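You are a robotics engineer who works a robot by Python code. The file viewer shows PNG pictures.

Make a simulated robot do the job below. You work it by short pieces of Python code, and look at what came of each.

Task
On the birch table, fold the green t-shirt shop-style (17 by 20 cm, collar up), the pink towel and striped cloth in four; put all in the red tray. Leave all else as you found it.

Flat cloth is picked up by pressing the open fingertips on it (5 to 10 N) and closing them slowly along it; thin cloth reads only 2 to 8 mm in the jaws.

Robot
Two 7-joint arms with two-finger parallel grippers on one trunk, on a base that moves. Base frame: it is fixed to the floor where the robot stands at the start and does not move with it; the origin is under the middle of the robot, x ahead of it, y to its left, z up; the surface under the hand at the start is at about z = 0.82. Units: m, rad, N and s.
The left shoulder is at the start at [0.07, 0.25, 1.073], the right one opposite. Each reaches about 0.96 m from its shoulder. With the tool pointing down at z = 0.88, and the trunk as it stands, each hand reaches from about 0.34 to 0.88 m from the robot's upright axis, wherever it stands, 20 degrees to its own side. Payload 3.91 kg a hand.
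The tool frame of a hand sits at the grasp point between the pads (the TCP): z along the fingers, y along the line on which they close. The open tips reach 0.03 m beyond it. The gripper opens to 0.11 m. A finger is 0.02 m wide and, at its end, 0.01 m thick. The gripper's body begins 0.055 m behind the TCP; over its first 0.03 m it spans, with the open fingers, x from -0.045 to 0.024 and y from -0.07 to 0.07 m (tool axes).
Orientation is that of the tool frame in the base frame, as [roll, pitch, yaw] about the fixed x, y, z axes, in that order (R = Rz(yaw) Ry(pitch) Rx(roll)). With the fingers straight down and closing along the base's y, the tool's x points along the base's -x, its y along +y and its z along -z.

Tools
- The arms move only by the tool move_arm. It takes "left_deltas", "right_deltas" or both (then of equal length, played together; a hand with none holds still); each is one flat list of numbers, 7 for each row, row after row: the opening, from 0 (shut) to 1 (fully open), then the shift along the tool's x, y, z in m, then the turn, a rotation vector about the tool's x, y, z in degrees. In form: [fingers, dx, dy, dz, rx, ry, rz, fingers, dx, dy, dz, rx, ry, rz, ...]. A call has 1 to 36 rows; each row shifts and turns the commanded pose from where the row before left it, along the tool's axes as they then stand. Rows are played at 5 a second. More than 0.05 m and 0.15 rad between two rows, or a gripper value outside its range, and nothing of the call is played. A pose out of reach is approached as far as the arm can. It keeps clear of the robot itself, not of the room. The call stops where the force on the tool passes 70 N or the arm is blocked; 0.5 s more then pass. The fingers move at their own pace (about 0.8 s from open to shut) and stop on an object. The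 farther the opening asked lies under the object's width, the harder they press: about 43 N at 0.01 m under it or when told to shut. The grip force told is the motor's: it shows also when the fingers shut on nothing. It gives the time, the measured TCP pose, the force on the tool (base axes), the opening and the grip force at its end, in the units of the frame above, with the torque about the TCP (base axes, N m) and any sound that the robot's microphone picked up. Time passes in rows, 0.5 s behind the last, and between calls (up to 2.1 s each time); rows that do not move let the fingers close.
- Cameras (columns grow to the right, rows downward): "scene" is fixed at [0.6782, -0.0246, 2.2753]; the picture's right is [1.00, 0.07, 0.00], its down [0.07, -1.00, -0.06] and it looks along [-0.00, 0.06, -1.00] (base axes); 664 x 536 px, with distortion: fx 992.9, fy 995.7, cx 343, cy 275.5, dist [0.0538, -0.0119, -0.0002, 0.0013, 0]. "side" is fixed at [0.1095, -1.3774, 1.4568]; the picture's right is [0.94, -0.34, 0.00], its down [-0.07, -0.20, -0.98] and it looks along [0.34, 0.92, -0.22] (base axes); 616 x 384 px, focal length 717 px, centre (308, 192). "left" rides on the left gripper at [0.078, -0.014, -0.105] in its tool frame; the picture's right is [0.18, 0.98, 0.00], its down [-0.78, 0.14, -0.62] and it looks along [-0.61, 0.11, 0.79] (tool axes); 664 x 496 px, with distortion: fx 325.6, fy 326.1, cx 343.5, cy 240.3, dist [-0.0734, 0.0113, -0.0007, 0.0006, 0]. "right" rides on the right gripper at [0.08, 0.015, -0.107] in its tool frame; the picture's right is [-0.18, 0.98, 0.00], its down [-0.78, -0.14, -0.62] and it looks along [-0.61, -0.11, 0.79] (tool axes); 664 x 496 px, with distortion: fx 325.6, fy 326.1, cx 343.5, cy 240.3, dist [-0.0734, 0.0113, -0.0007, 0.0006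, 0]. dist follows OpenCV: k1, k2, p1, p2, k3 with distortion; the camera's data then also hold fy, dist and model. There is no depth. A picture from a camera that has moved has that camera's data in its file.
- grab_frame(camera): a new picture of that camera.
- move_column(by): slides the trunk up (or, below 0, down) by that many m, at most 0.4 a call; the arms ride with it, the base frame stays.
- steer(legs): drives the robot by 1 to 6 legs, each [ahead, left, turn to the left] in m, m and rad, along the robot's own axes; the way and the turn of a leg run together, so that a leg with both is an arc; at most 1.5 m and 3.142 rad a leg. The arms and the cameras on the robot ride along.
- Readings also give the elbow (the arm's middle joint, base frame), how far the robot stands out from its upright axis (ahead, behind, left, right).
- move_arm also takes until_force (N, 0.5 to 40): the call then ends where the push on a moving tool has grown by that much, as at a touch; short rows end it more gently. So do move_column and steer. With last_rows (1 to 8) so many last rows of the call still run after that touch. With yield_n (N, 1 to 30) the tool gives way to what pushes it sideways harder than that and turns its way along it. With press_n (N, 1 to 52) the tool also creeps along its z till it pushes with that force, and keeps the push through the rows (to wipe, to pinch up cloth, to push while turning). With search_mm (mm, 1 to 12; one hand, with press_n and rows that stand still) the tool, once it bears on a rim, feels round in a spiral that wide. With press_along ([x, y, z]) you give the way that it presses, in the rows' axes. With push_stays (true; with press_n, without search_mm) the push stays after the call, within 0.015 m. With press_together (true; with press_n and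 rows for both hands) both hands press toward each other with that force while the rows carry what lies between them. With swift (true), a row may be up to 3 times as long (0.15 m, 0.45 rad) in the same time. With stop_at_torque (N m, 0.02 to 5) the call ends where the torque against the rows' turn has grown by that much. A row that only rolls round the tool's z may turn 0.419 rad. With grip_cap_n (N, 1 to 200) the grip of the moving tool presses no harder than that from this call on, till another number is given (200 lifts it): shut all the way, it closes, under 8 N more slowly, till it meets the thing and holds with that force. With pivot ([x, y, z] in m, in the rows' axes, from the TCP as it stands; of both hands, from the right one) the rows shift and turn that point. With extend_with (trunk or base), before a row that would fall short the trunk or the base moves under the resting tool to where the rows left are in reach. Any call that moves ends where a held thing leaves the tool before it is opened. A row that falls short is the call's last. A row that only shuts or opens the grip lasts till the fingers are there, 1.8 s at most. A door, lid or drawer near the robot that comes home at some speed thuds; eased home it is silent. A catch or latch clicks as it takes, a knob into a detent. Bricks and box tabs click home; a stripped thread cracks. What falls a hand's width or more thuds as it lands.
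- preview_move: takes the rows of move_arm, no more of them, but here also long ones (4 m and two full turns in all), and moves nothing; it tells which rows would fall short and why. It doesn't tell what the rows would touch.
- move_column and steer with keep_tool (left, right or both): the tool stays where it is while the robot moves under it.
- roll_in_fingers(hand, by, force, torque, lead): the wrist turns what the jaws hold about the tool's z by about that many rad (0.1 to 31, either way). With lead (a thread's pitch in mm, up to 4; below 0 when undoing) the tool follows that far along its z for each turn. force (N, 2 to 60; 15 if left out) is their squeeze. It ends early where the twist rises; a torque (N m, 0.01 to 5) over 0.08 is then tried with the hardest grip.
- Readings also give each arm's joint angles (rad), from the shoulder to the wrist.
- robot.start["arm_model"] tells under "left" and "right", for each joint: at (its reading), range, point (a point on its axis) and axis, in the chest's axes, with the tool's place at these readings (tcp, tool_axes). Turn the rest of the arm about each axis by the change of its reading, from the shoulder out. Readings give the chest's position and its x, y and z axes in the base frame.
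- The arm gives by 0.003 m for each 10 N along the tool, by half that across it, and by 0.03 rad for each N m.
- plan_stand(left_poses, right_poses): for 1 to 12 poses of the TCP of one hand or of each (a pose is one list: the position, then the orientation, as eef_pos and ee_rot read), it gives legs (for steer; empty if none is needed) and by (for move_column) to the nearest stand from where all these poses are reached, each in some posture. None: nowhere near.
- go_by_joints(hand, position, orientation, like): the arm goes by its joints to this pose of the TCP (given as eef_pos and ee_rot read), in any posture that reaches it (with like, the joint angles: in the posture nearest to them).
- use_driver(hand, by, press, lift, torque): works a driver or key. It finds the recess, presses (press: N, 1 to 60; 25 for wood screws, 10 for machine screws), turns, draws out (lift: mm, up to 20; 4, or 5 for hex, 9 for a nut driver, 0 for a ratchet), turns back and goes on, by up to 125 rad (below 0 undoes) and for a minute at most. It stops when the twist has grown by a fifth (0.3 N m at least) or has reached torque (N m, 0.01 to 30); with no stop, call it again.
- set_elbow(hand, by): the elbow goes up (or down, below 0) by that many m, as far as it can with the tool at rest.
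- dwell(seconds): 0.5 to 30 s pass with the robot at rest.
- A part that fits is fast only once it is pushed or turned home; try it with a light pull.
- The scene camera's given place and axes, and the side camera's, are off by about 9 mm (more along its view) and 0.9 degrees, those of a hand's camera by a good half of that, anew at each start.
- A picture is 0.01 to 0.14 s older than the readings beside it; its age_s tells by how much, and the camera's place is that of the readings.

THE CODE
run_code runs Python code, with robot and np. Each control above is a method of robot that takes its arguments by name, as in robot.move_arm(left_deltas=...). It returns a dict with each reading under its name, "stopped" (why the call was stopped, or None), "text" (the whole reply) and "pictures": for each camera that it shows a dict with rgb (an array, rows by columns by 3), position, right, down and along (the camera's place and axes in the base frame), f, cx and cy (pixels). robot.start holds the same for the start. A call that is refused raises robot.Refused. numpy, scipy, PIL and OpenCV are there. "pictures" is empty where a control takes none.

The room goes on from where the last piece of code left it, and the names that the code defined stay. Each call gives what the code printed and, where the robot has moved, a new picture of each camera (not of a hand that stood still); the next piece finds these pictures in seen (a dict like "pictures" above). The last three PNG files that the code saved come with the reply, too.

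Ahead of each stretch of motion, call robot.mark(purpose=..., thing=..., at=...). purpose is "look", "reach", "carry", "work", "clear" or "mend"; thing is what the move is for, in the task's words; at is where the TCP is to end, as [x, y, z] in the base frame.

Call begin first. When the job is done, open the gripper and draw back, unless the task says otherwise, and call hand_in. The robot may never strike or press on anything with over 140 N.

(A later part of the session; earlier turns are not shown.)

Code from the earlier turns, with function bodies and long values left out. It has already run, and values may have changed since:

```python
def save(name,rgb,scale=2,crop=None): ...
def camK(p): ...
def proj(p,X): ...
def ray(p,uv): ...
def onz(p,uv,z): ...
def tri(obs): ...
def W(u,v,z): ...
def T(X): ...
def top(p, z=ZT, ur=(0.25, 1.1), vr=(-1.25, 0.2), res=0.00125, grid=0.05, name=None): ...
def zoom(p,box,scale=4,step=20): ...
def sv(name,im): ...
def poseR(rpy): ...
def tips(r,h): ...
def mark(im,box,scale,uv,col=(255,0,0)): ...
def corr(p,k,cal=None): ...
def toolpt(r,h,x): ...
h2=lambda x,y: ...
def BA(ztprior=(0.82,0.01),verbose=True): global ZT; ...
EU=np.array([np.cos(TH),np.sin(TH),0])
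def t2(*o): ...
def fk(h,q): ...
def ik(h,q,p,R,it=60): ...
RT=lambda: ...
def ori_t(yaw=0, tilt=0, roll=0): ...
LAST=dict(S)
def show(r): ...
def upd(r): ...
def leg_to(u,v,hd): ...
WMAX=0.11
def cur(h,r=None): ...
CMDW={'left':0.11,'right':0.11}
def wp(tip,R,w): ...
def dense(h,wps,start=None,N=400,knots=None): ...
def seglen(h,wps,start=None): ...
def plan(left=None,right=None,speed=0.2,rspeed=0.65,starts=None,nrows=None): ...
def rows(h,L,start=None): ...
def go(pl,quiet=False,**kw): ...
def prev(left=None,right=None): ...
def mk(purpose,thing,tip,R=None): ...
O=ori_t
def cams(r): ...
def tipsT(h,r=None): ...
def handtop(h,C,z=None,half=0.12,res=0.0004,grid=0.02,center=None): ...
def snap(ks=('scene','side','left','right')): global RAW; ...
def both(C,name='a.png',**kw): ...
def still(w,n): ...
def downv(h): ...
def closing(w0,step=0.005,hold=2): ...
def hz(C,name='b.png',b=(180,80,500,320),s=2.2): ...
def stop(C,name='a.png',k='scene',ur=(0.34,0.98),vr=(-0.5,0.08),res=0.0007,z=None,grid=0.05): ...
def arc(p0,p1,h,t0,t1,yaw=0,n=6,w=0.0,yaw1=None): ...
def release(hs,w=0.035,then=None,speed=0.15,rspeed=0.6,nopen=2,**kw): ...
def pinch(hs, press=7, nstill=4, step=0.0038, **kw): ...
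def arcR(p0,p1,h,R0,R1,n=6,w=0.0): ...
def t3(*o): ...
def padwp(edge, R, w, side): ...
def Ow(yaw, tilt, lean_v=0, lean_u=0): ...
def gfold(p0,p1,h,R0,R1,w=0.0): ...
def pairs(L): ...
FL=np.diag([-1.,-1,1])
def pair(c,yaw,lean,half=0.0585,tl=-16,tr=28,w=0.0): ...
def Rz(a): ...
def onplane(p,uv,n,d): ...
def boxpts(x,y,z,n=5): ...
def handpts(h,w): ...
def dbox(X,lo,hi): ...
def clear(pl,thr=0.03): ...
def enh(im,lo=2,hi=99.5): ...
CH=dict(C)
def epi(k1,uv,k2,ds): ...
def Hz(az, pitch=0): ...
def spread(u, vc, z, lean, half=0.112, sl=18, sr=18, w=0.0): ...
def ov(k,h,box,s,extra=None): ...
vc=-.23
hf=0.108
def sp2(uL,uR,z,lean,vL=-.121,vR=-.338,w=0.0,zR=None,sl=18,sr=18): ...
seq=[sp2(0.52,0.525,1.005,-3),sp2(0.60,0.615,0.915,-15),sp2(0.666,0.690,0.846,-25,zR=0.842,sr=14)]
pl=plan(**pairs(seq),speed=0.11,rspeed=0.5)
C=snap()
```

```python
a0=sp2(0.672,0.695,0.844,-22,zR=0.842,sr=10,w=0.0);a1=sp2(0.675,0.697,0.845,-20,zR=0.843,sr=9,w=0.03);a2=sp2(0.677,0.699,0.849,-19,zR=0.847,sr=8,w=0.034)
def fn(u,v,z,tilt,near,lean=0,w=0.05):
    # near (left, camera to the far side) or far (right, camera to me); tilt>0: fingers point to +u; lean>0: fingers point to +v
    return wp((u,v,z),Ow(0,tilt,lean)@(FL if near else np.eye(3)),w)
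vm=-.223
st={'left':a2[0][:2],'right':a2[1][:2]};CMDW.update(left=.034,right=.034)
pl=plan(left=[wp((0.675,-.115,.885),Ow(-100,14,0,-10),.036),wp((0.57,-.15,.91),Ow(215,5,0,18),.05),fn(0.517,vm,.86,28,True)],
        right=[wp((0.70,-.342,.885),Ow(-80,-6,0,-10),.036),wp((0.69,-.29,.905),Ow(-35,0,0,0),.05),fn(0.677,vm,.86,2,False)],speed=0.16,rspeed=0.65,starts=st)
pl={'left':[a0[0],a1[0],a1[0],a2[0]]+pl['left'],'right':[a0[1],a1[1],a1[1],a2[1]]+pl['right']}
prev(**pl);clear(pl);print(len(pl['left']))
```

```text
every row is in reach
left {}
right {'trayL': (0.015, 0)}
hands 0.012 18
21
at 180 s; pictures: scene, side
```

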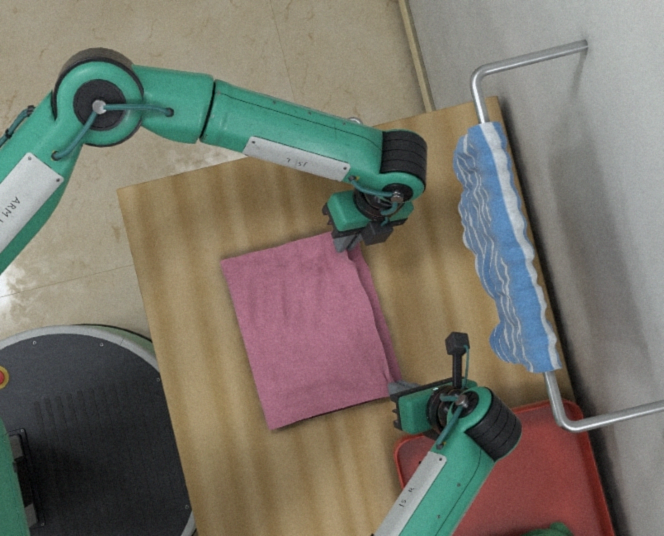

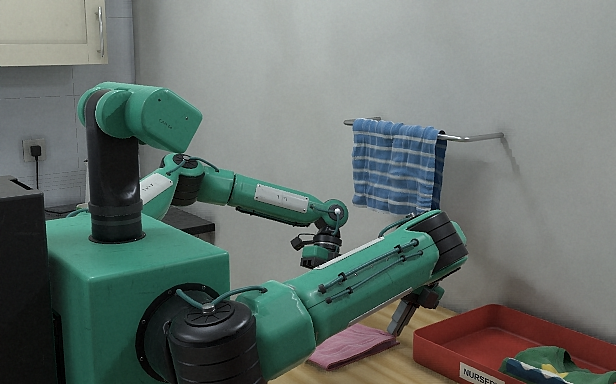

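```python
pl=plan(left=[wp((0.67,-.115,.885),Ow(-102,14,0,-8),.036),wp((0.54,-.16,.905),Ow(205,3,0,28),.05),fn(0.517,vm,.86,30,True)],
        right=[wp((0.70,-.342,.885),Ow(-80,-6,0,-10),.036),wp((0.695,-.29,.905),Ow(-35,0,0,-3),.05),fn(0.679,vm,.86,0,False)],speed=0.16,rspeed=0.65,starts=st)
pl={'left':[a0[0],a1[0],a1[0],a2[0]]+pl['left'],'right':[a0[1],a1[1],a1[1],a2[1]]+pl['right']}
clear(pl)
mk('clear','pink towel',pl['left'][-1][0],pl['left'][-1][1])
r=go(pl);C=snap();stop(C);both(C,'b.png',half=0.15,res=0.0005,center=(0.60,vm))
```

```text
left {}
right {'trayL': (0.015, 0)}
hands 0.033 21
rows 22
t=184.8 stopped=None
 left tip(uvz)=[ 0.5166 -0.2229  0.8595] zax=[ 0.5  -0.   -0.86] F=[-0.   0.2  0.1] w=0.0509 g=0.0 q=[ 2.09  0.68 -2.21  2.4  -2.08  1.16  1.84] elb=[0.38 0.11 1.22]
 right tip(uvz)=[ 0.679  -0.2229  0.8605] zax=[-0. -0. -1.] F=[-0.2  0.1  0.2] w=0.0512 g=0.1 q=[ 1.81 -0.23 -2.    0.91 -1.08  1.35 -2.12] elb=[ 0.47 -0.53  1.16]
 err left [-0.4  0.1 -0.5] 0.4
 err right [0.  0.1 0.5] 0.3
["left joints allow a turn about the tool's z of: [5.061, -1.396]", "right joints allow a turn about the tool's z of: [3.491, -0.873]"]
at 185 s; pictures: scene, right, left, side, a.png, b.png
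```

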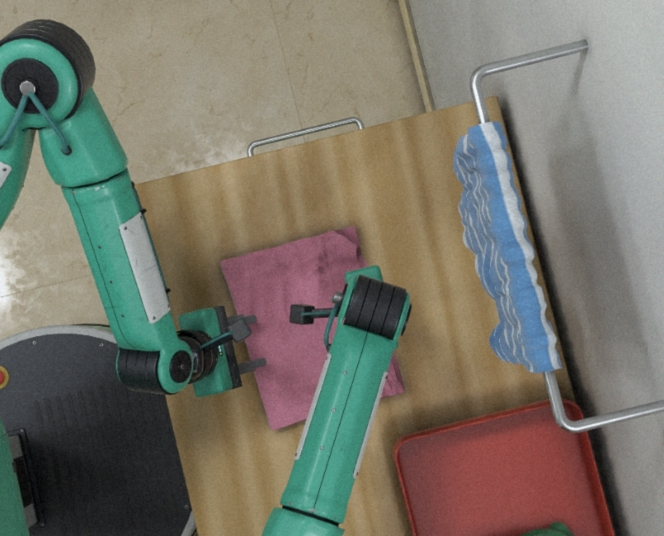

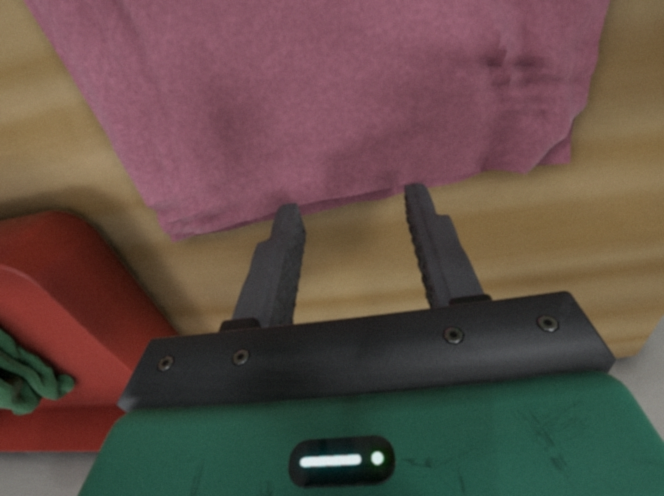

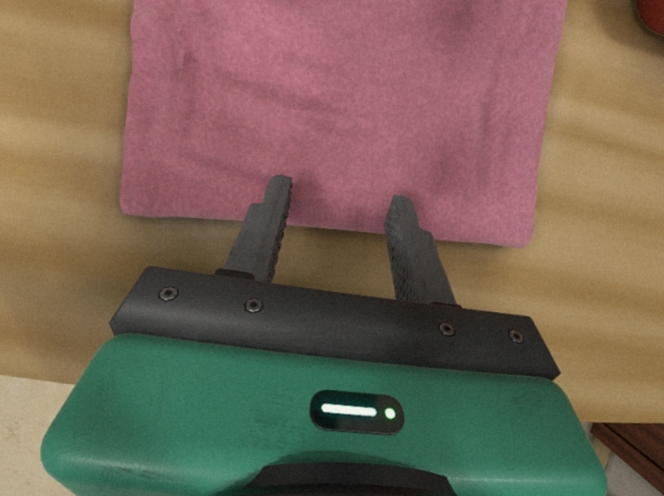

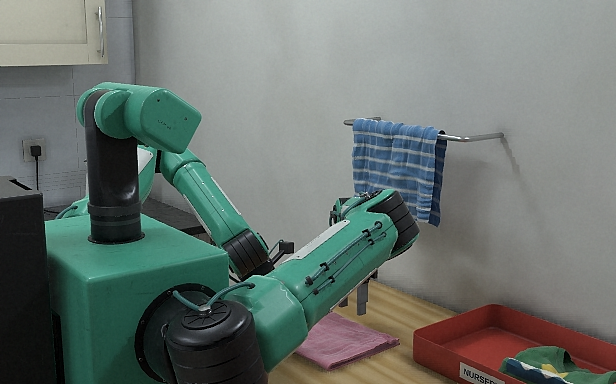

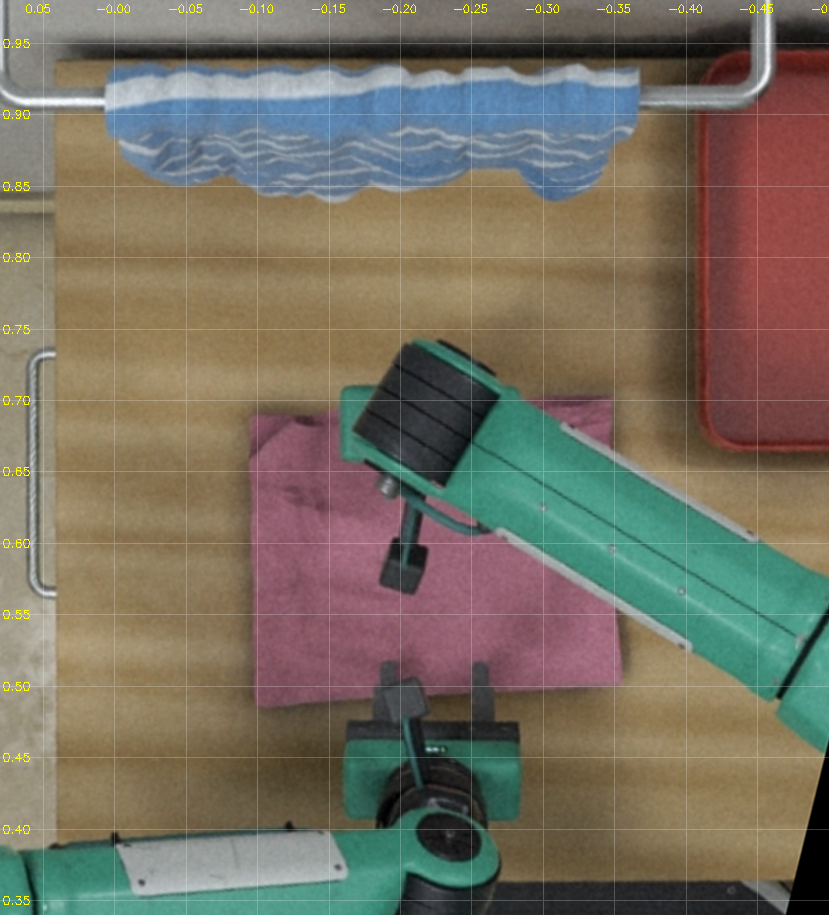

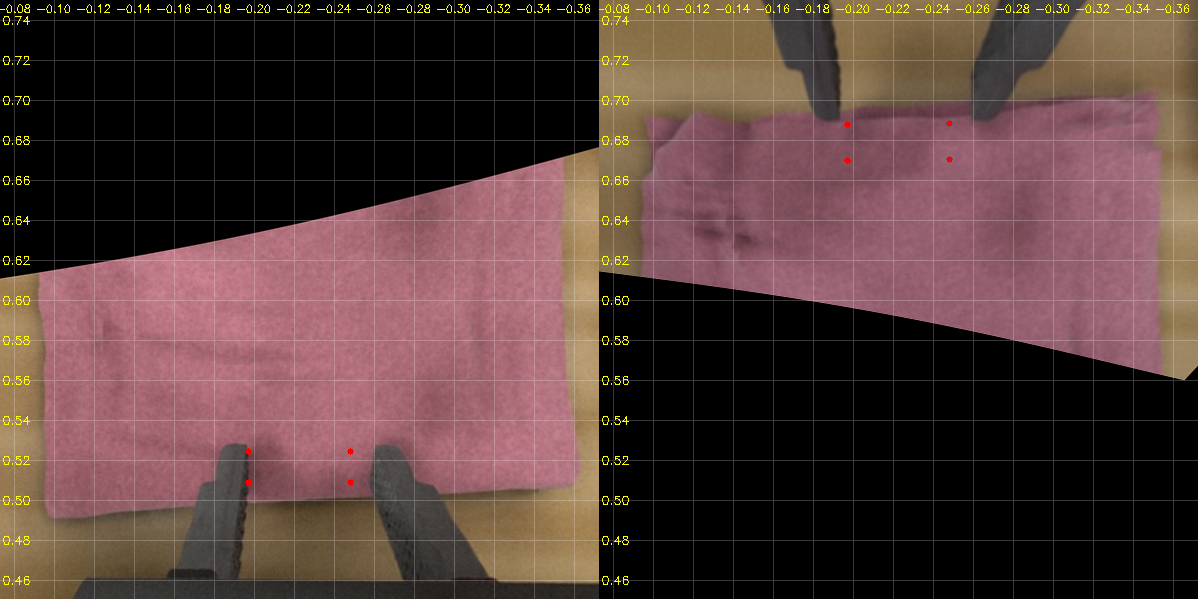

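```python
def pinch(hs,press=7,nstill=4,step=0.0038,**kw):
    n=int(max(CMDW[h] for h in hs)/step)
    a={}
    for h,s in hs.items():
        w0=CMDW[h];o=still(w0,nstill)
        for i in range(1,n+1): o+=[float(w0*(1-i/n)/WMAX),0,float(s*(w0-0.003)/2/n) if s else (0.0011 if i%2 else -0.0011)*(0 if (i==n and n%2) else 1),0,0,0,0]
        a[h+'_deltas']=o+still(0,1)
    r=upd(robot.move_arm(**a,press_n=press,**kw));show(r)
    for h in hs: CMDW[h]=0
    return r
l=fn(0.520,-.2275,.834,30,True);rr=fn(0.676,-.223,.828,0,False)
mk('reach','pink towel',rr[0],rr[1])
go(plan(left=[l],right=[rr],speed=0.1),quiet=True);show(LAST)
mk('work','pink towel',(0.676,-.223,.823),rr[1])
r=pinch({'left':0,'right':0},press=8,step=0.005)
C=snap();stop(C);hz(C,b=(150,0,550,300),s=1.8)
```

```text
t=186.2 stopped=None
 left tip(uvz)=[ 0.5199 -0.2275  0.8339] zax=[ 0.5   0.   -0.87] F=[-0.1 -0.2  1.9] w=0.0477 g=0.3 q=[ 1.98  0.68 -2.18  2.38 -2.15  1.2   1.84] elb=[0.4  0.1  1.19]
 right tip(uvz)=[ 0.676  -0.2239  0.8277] zax=[-0. -0. -1.] F=[-0.3  0.3  0.1] w=0.0480 g=0.1 q=[ 1.77 -0.23 -2.03  0.92 -1.1   1.3  -2.09] elb=[ 0.48 -0.53  1.14]
t=189.6 stopped=None
 left tip(uvz)=[ 0.5229 -0.2284  0.8315] zax=[ 0.5  -0.   -0.86] F=[-0.  -1.8  8.3] w=0.0070 g=36.6 q=[ 1.97  0.68 -2.17  2.37 -2.17  1.2   1.84] elb=[0.4  0.1  1.19]
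 right tip(uvz)=[ 0.6763 -0.2233  0.8233] zax=[ 0.    0.01 -1.  ] F=[0.7 1.8 8.1] w=0.0086 g=42.9 q=[ 1.76 -0.23 -2.03  0.93 -1.11  1.29 -2.1 ] elb=[ 0.48 -0.53  1.14]
at 190 s; pictures: scene, right, left, side, a.png, b.png
```

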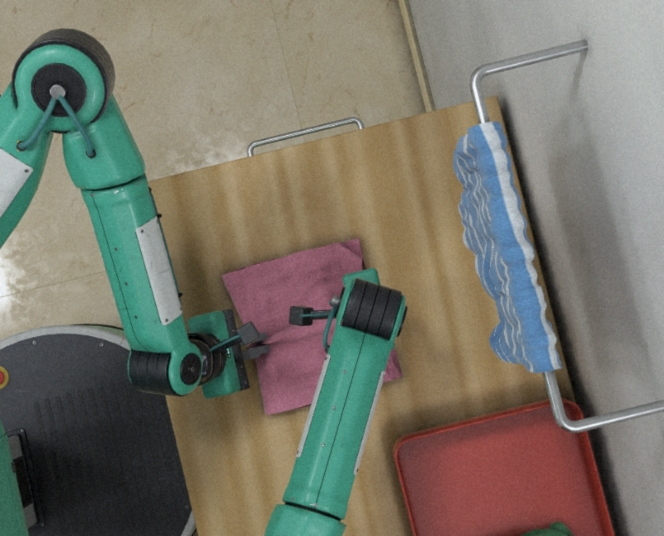

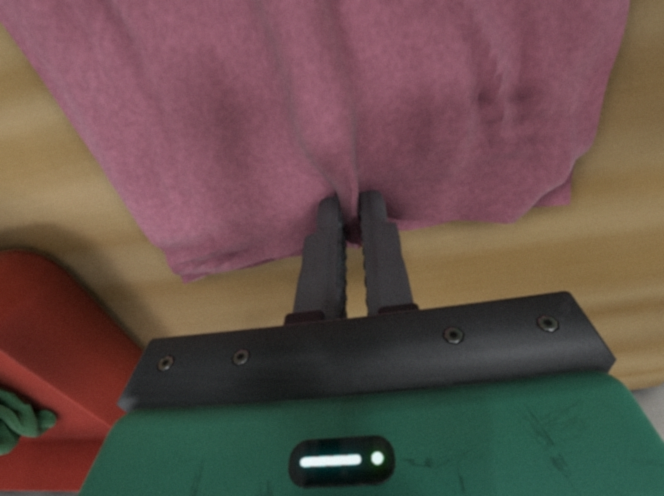

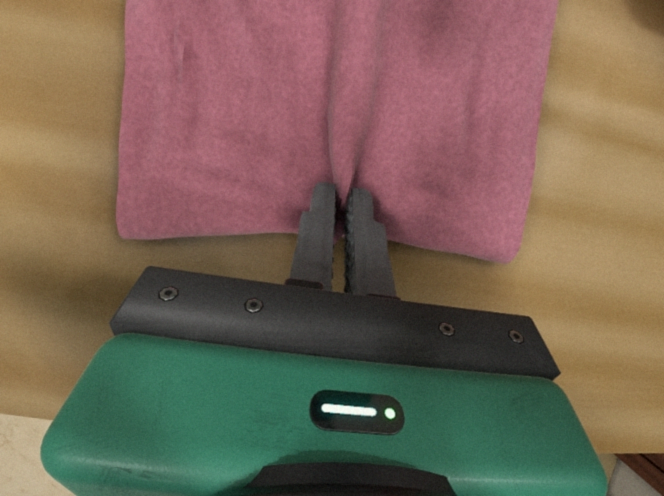

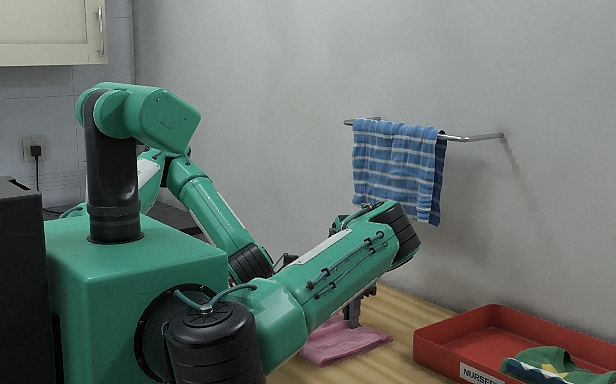

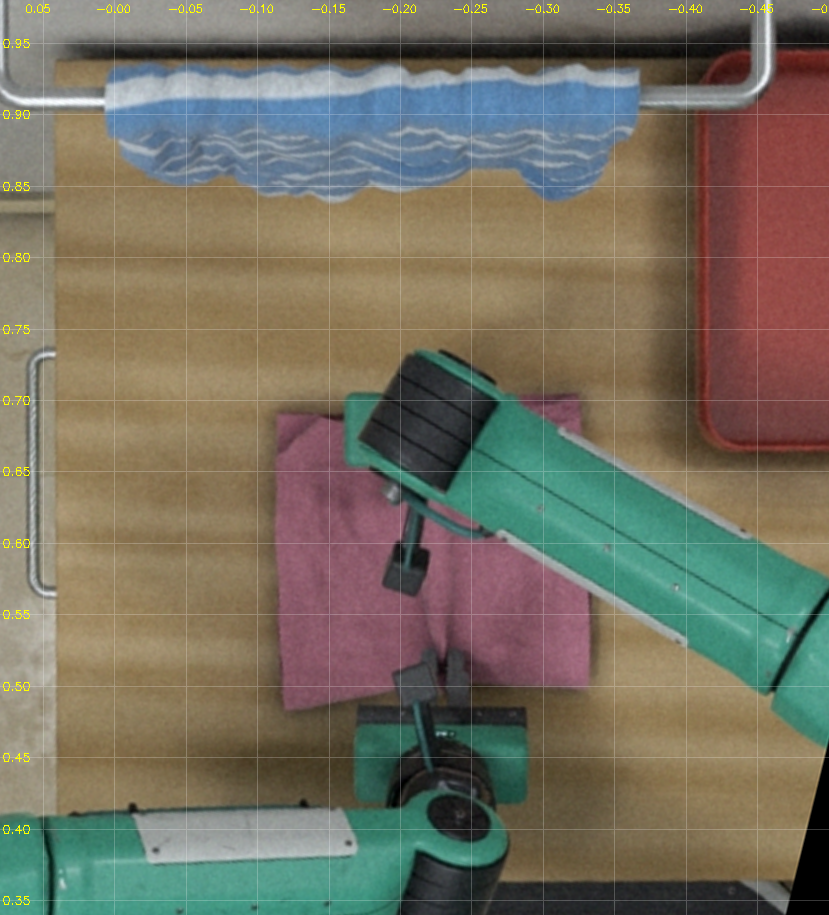

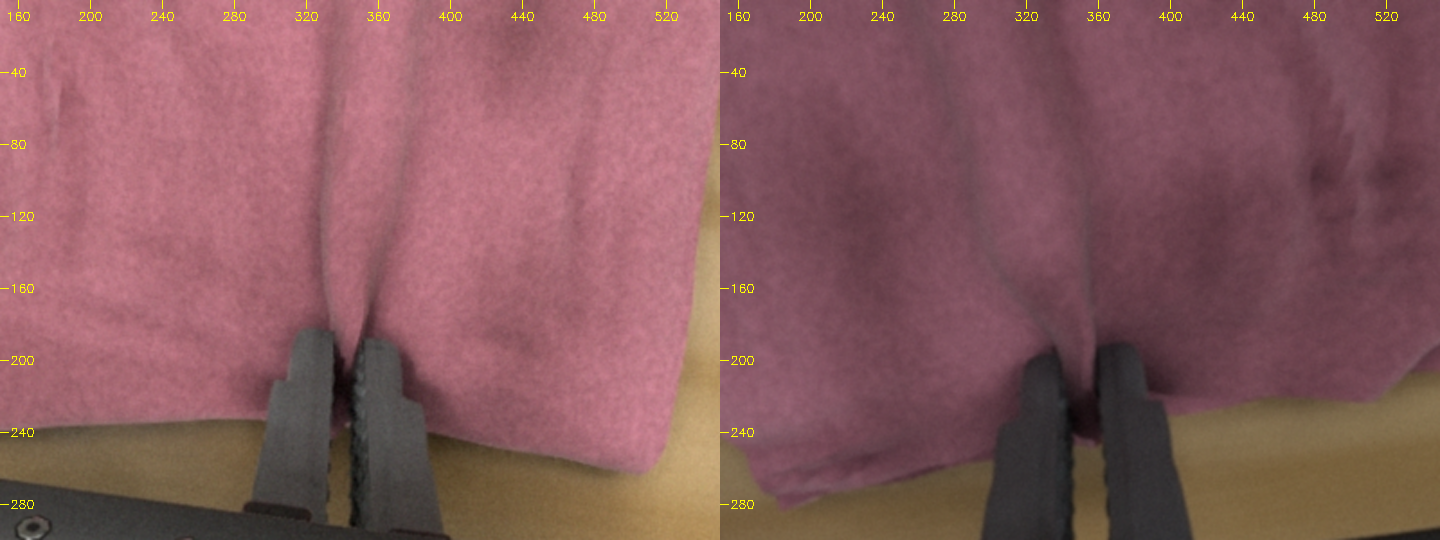

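```python
def fnp(uc,v,z,lean=0,tn=32,tf=5,half=0.0775,w=0.0,dvn=0.0): return fn(uc-half,v+dvn,z+0.003,tn,True,lean,w),fn(uc+half,v,z,tf,False,lean,w)
seq=[fnp(0.60,-.2245,.87,0,30,0,dvn=-.004),fnp(0.602,-.24,.96,0,31,2,dvn=-.002),fnp(0.64,-.40,1.012,10,33,8)]
seq2=[fnp(0.72,-.47,1.012,20,35,14),fnp(0.797,-.458,1.0,20,36,16),fnp(0.797,-.452,.94,20,36,16),fnp(0.797,-.50,.89,20,36,16),fnp(0.797,-.54,.856,20,36,16)]
pl=plan(**pairs(seq+seq2),speed=0.13,rspeed=0.5);prev(**pl);clear(pl,0.05)
```

```text
every row is in reach
left {'trayN': (0.013, 28), 'table(body)': (0.045, 0)}
right {'trayF': (0.046, 28), 'wall': (0.04, 28), 'table(body)': (0.048, 0)}
hands 0.016 12
at 190 s; pictures: scene, side
```

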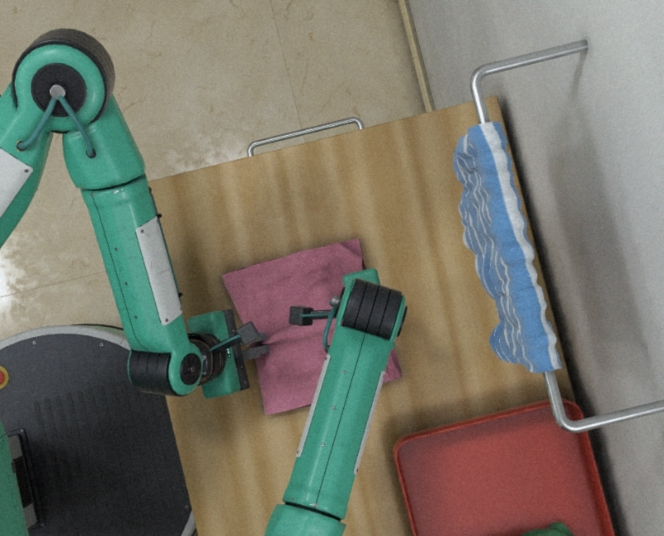

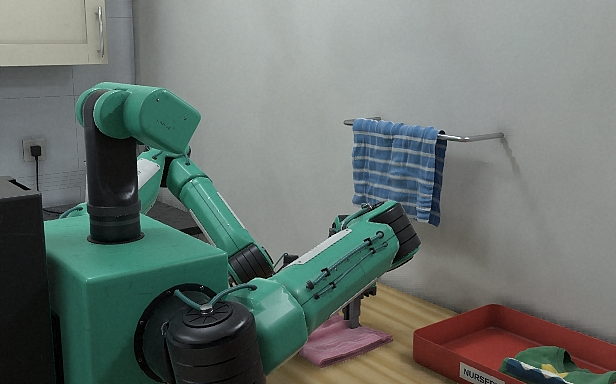

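```python
seq=[fnp(0.60,-.2245,.87,0,30,0,dvn=-.004),fnp(0.602,-.24,.96,0,31,1,dvn=-.002),fnp(0.65,-.41,1.012,12,33,5)]
pl=plan(**pairs(seq),speed=0.13,rspeed=0.5)
mk('work','pink towel',seq[-1][1][0],seq[-1][1][1])
r=go(pl);C=snap();sv('a.png',enh(zoom(C['side'],(320,200,520,384),5)))
```

```text
rows 15
t=193.7 stopped=None
 left tip(uvz)=[ 0.5742 -0.41    1.0101] zax=[ 0.54  0.18 -0.82] F=[ 0.1  0.1 -0.4] w=0.0067 g=35.2 q=[ 2.23  0.14 -1.9   1.88 -1.57  1.42  1.62] elb=[ 0.42 -0.1   1.31]
 right tip(uvz)=[ 0.727  -0.4092  1.0081] zax=[ 0.09  0.2  -0.98] F=[-0.2  0.2  0. ] w=0.0077 g=39.6 q=[ 2.    0.27 -1.89  1.23 -1.05  1.32 -2.27] elb=[ 0.45 -0.73  1.23]
 err left [ 1.7 -0.  -4.9] 0.3
 err right [-0.5  0.8 -3.9] 0.4
["left joints allow a turn about the tool's z of: [4.538, -1.396]", "right joints allow a turn about the tool's z of: [5.585, -0.698]"]
at 194 s; pictures: scene, right, left, side, a.png
```

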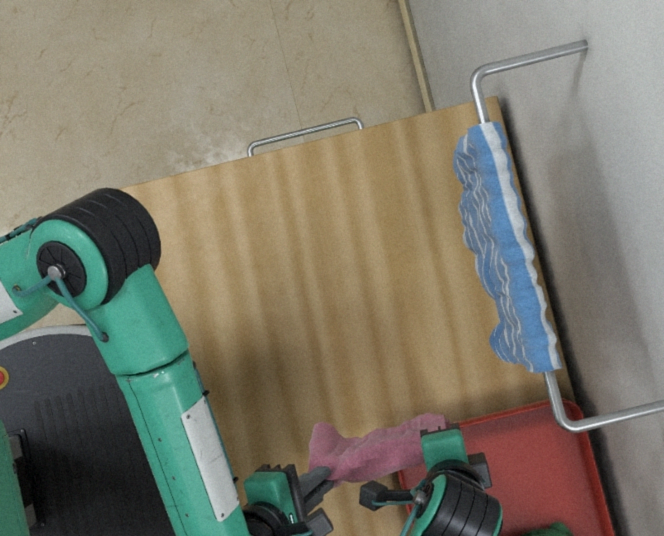

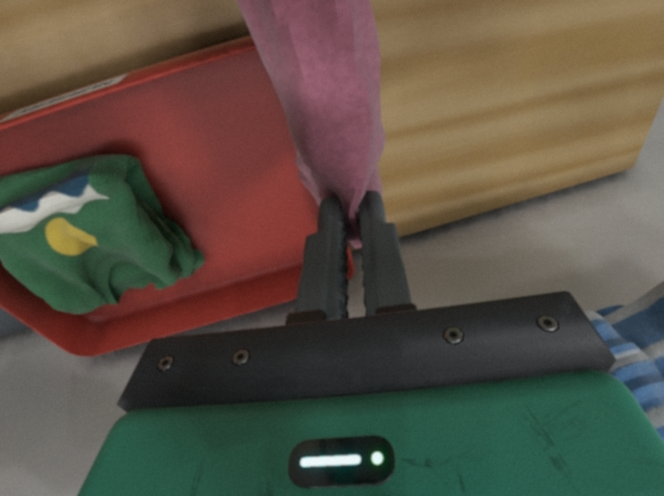

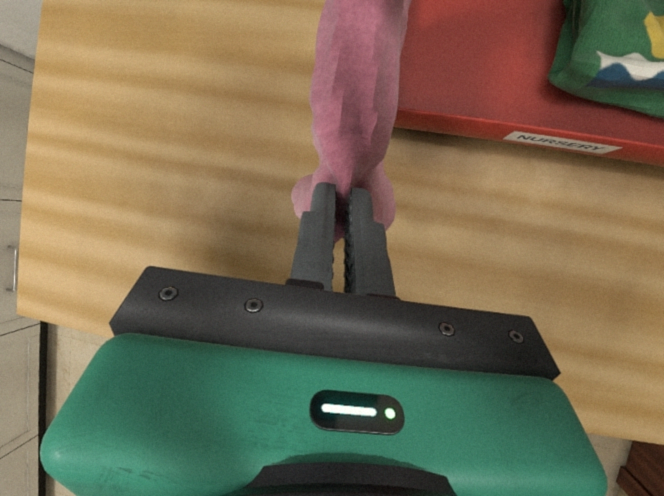

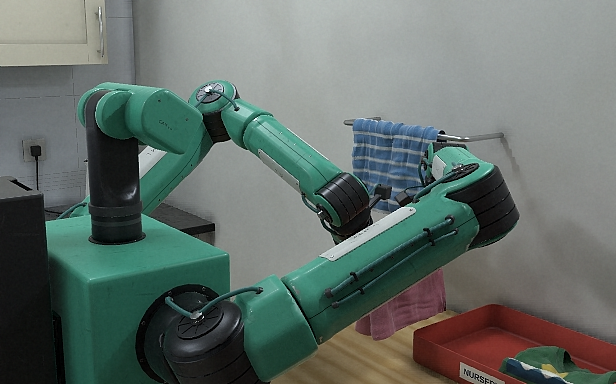

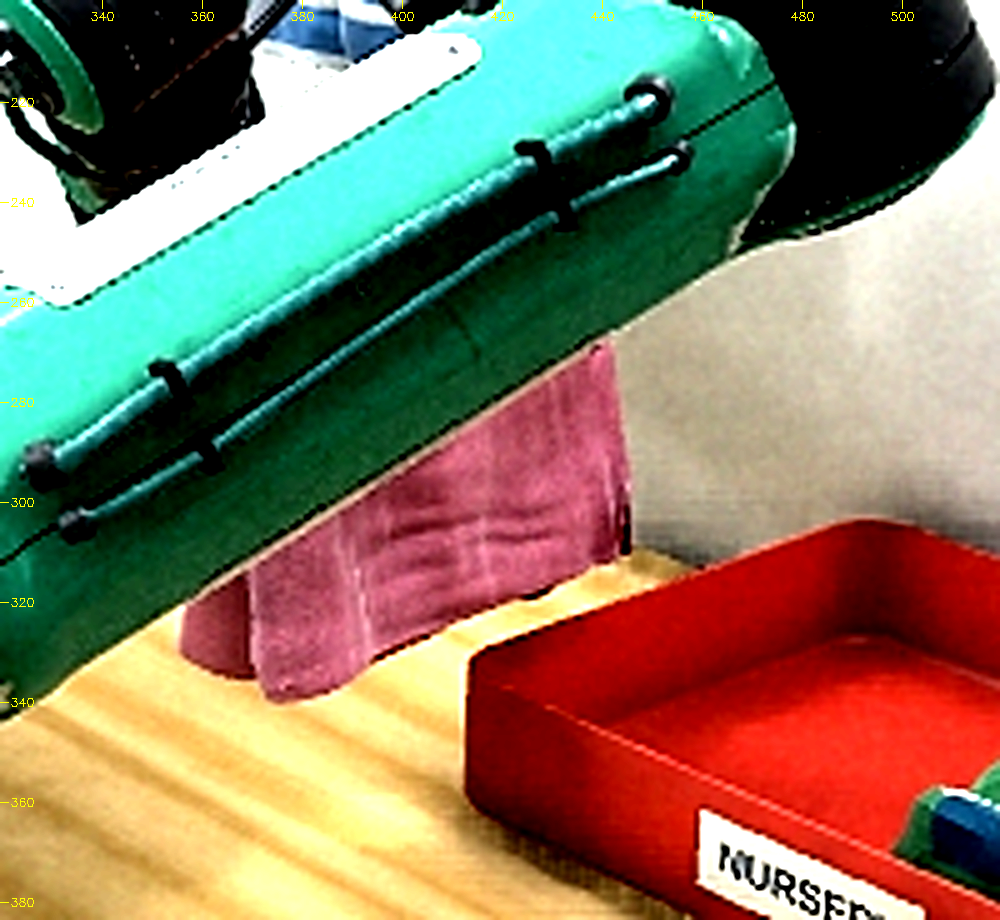

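```python
seq2=[fnp(0.73,-.47,1.012,20,35,11),fnp(0.799,-.458,1.0,20,36,14),fnp(0.799,-.456,.942,20,36,14),fnp(0.799,-.485,.92,20,36,14),fnp(0.799,-.522,.887,21,36,14),fnp(0.799,-.547,.856,22,36,14)]
pl=plan(**pairs(seq2),speed=0.11,rspeed=0.5);prev(**pl);clear(pl,0.04)
mk('carry','pink towel',seq2[-1][1][0],seq2[-1][1][1])
r=go(pl);C=snap()
def traytop(C,z=0.835,ks=('left','right'),name='a.png',res=0.0006,ur=(0.63,0.97),vr=(-0.8,-0.39)): sv(name,np.hstack([top(C[k],z,ur,vr,res,0.05) for k in ks]))
traytop(C)
```

```text
every row is in reach
left {'trayN': (0.013, 18)}
right {'wall': (0.034, 18)}
hands 0.017 2
rows 19
t=199.2 stopped=None
 left tip(uvz)=[ 0.721  -0.5469  0.8585] zax=[ 0.59  0.3  -0.75] F=[ 0.4  0.1 -0.1] w=0.0064 g=35.0 q=[ 1.78 -0.33 -2.02  1.05 -1.85  1.44  1.31] elb=[ 0.46 -0.28  1.14]
 right tip(uvz)=[ 0.877  -0.547   0.8555] zax=[ 0.24  0.36 -0.9 ] F=[-0.8  0.2  0.4] w=0.0074 g=39.1 q=[ 1.65  0.36 -1.82  0.81 -1.1   1.08 -2.75] elb=[ 0.47 -0.76  1.1 ]
 err left [-0.5  0.1 -0.5] 0.4
 err right [ 0.5 -0.  -0.5] 0.1
["left joints allow a turn about the tool's z of: [4.189, -1.745]", "right joints allow a turn about the tool's z of: [5.934, -0.175]"]
at 199 s; pictures: scene, right, left, side, a.png
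```

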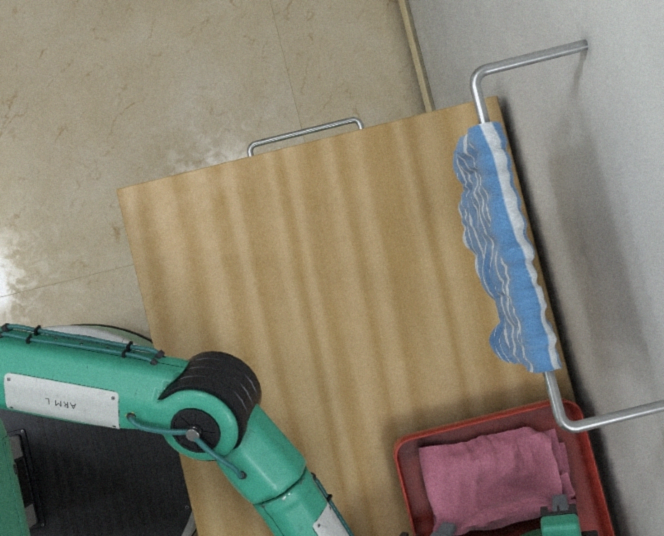

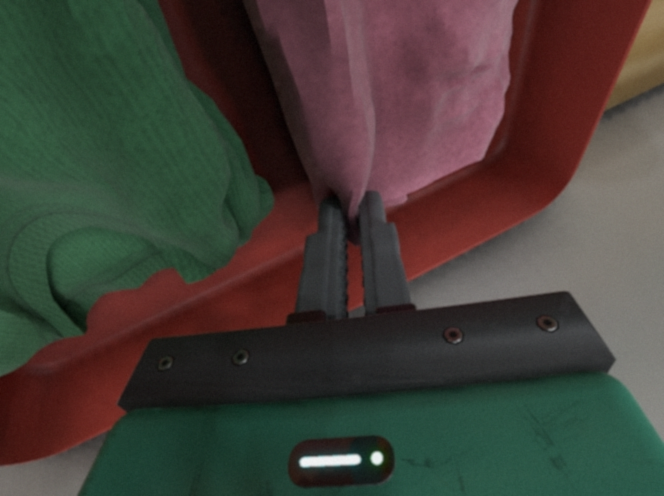

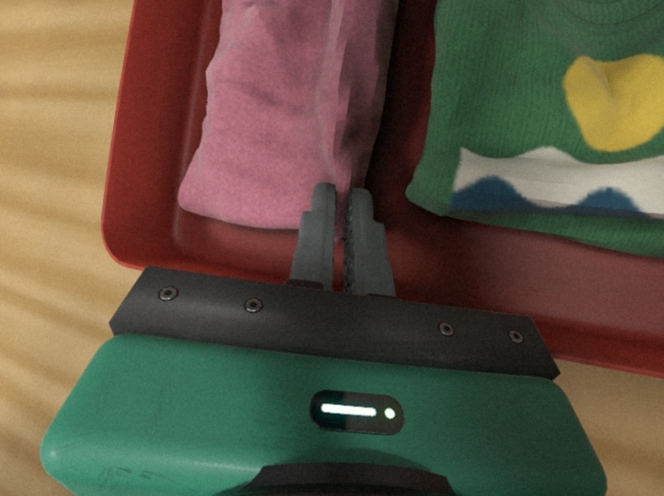

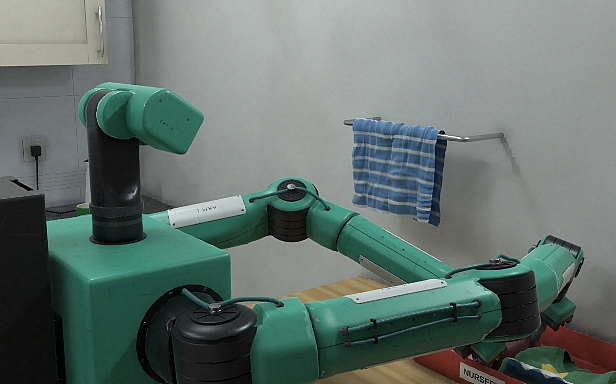

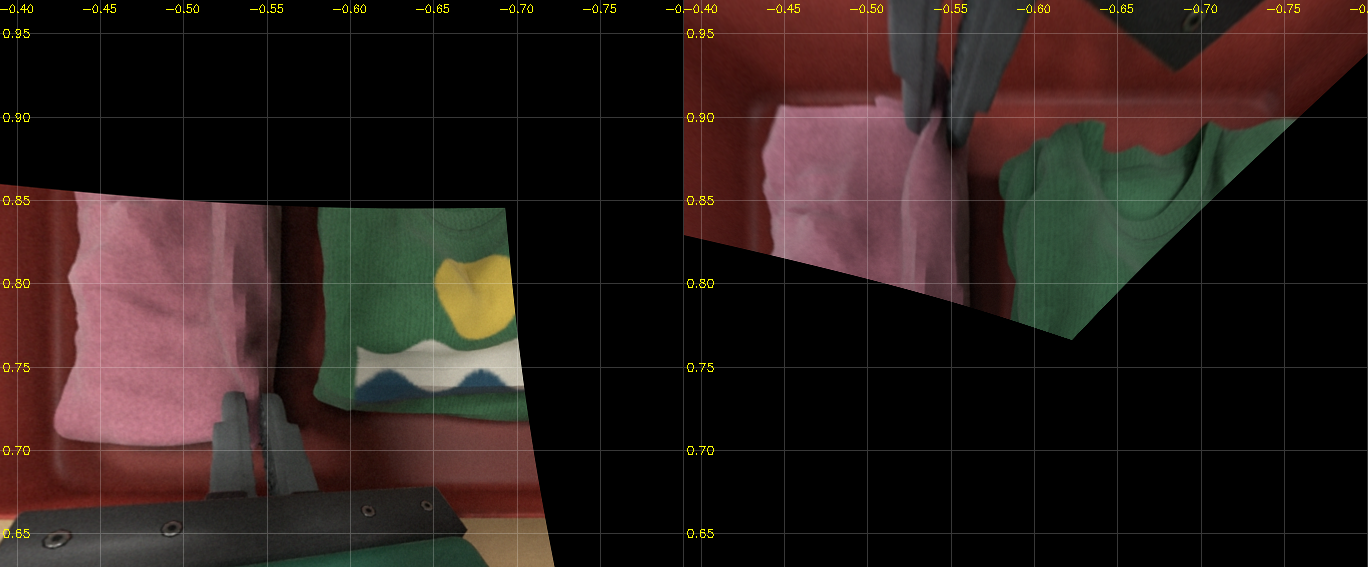

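```python
sv('a.png',zoom(C['side'],(335,105,515,240),6))
sv('b.png',top(C['scene'],1.246,(0.78,0.96),(-0.42,0.02),0.0004,0.02))
sv('c.png',np.hstack([zoom(CH['left'],(70,160,260,350),3),zoom(CH['right'],(440,0,630,190),3)]))
```

```text
at 199 s; pictures: a.png, b.png, c.png
```

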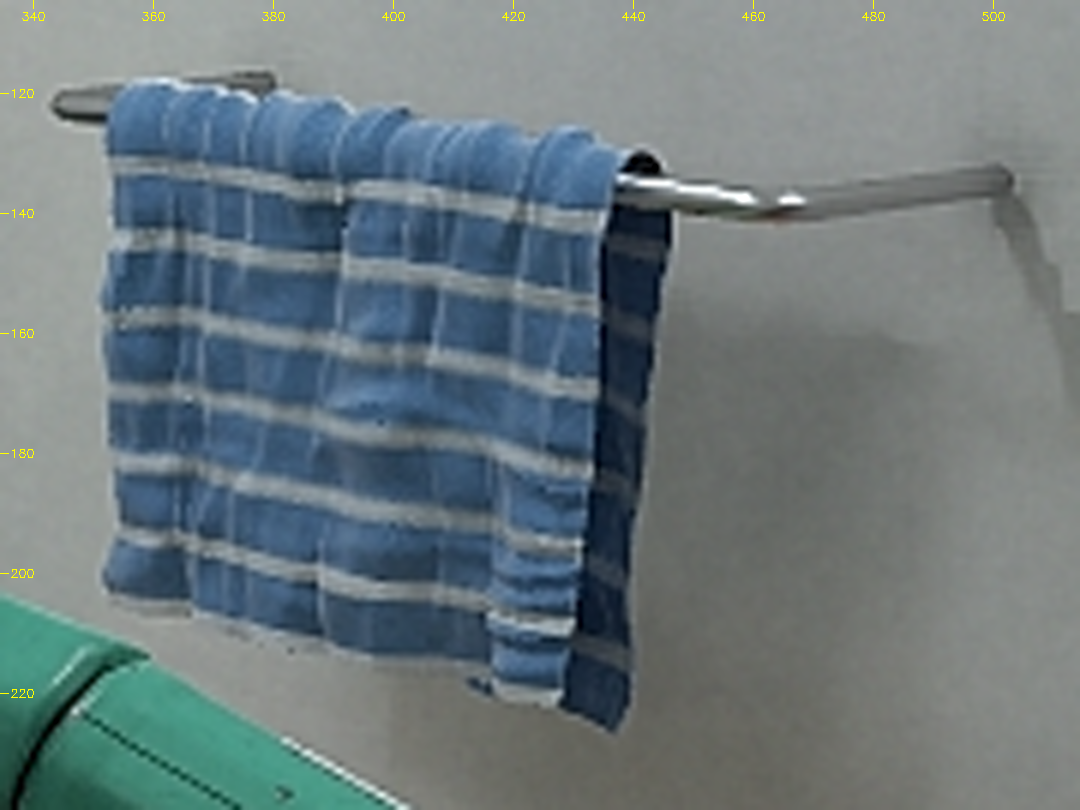

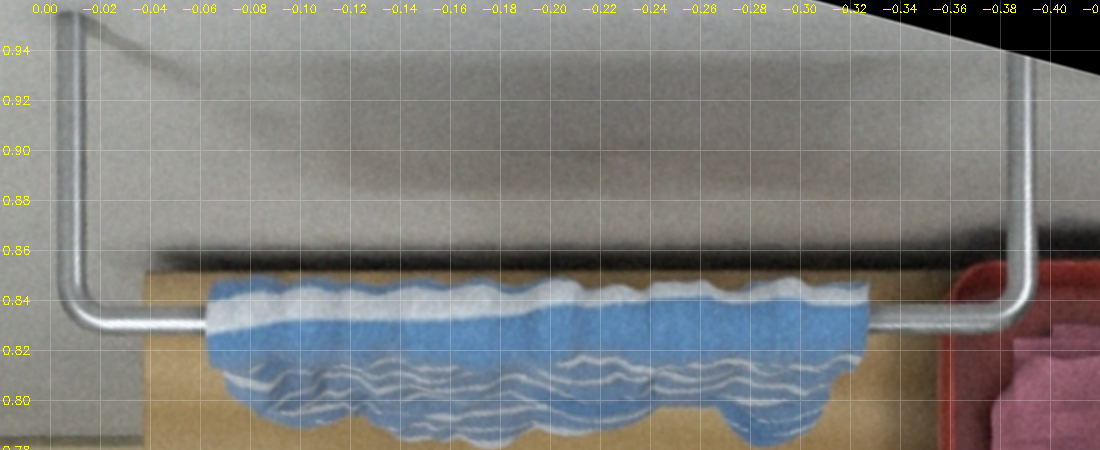

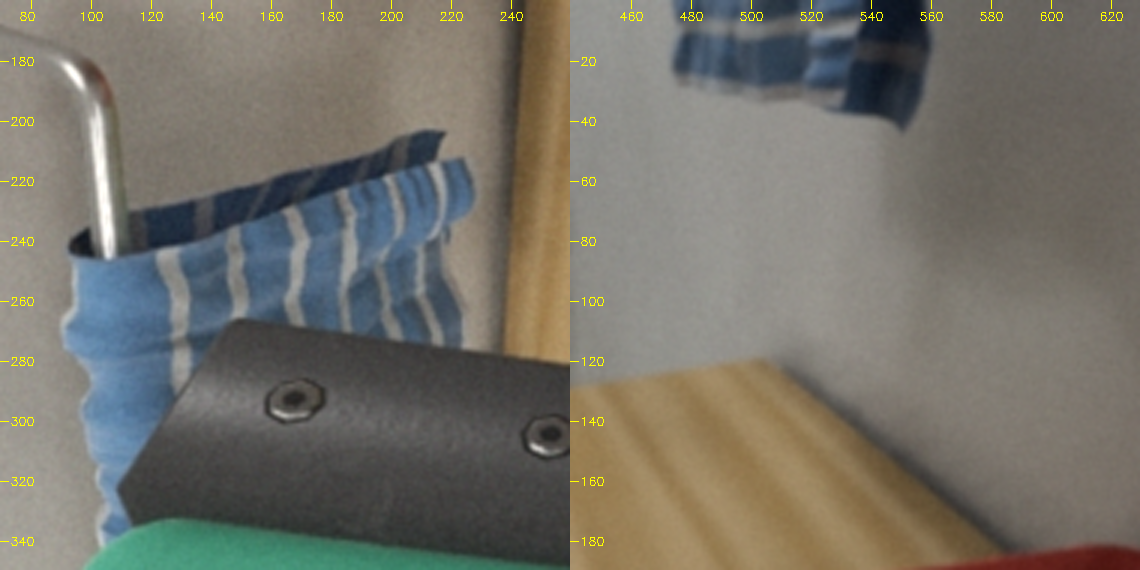

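```python
a0=fnp(0.799,-.553,.852,20,36,14);a1=fnp(0.799,-.554,.853,19,36,14,w=.026);a2=fnp(0.799,-.556,.858,18,36,14,w=.028)
st={'left':a2[0][:2],'right':a2[1][:2]};CMDW.update(left=.028,right=.028)
Rs=O(0,14)
pl=plan(left=[fn(0.712,-.562,.90,36,True,12,.03),wp((0.65,-.43,.98),Ow(160,-5,0,25),.04),wp((0.64,-.30,1.0),Ow(130,-8,0,20),.05)],
        right=[fn(0.872,-.566,.90,14,False,12,.03),fn(0.83,-.64,.915,14,False,4,.06),wp((0.772,-.668,.872),Rs,.07)],speed=0.17,rspeed=0.6,starts=st)
pl={'left':[a0[0],a1[0],a1[0],a2[0]]+pl['left'],'right':[a0[1],a1[1],a1[1],a2[1]]+pl['right']}
prev(**pl);clear(pl)
mk('clear','pink towel',pl['right'][-1][0],Rs)
r=go(pl);C=snap();traytop(C,ks=('scene','right'),z=0.845);sv('b.png',zoom(C['side'],(400,280,616,384),5))
```

```text
every row is in reach
left {'trayN': (0.012, 0)}
right {}
hands 0.022 4
rows 17
t=203.4 stopped=None
 left tip(uvz)=[ 0.6384 -0.2989  0.9995] zax=[ 0.42 -0.1  -0.9 ] F=[-0.  -0.1 -0.2] w=0.0496 g=0.0 q=[ 2.01  0.59 -1.77  1.9  -1.61  1.28  0.45] elb=[0.41 0.07 1.22]
 right tip(uvz)=[ 0.7719 -0.667   0.8721] zax=[ 0.24  0.01 -0.97] F=[-0.1  0.3  0.2] w=0.0694 g=0.0 q=[ 1.91  0.64 -2.1   1.38 -1.38  1.12 -2.47] elb=[ 0.41 -0.86  1.18]
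 err left [-1.6  1.1 -0.5] 0.4
 err right [-0.1  1.   0.1] 0.4
["left joints allow a turn about the tool's z of: [3.316, -2.443]", "right joints allow a turn about the tool's z of: [5.585, -0.524]"]
at 203 s; pictures: scene, right, left, side, a.png, b.png
```

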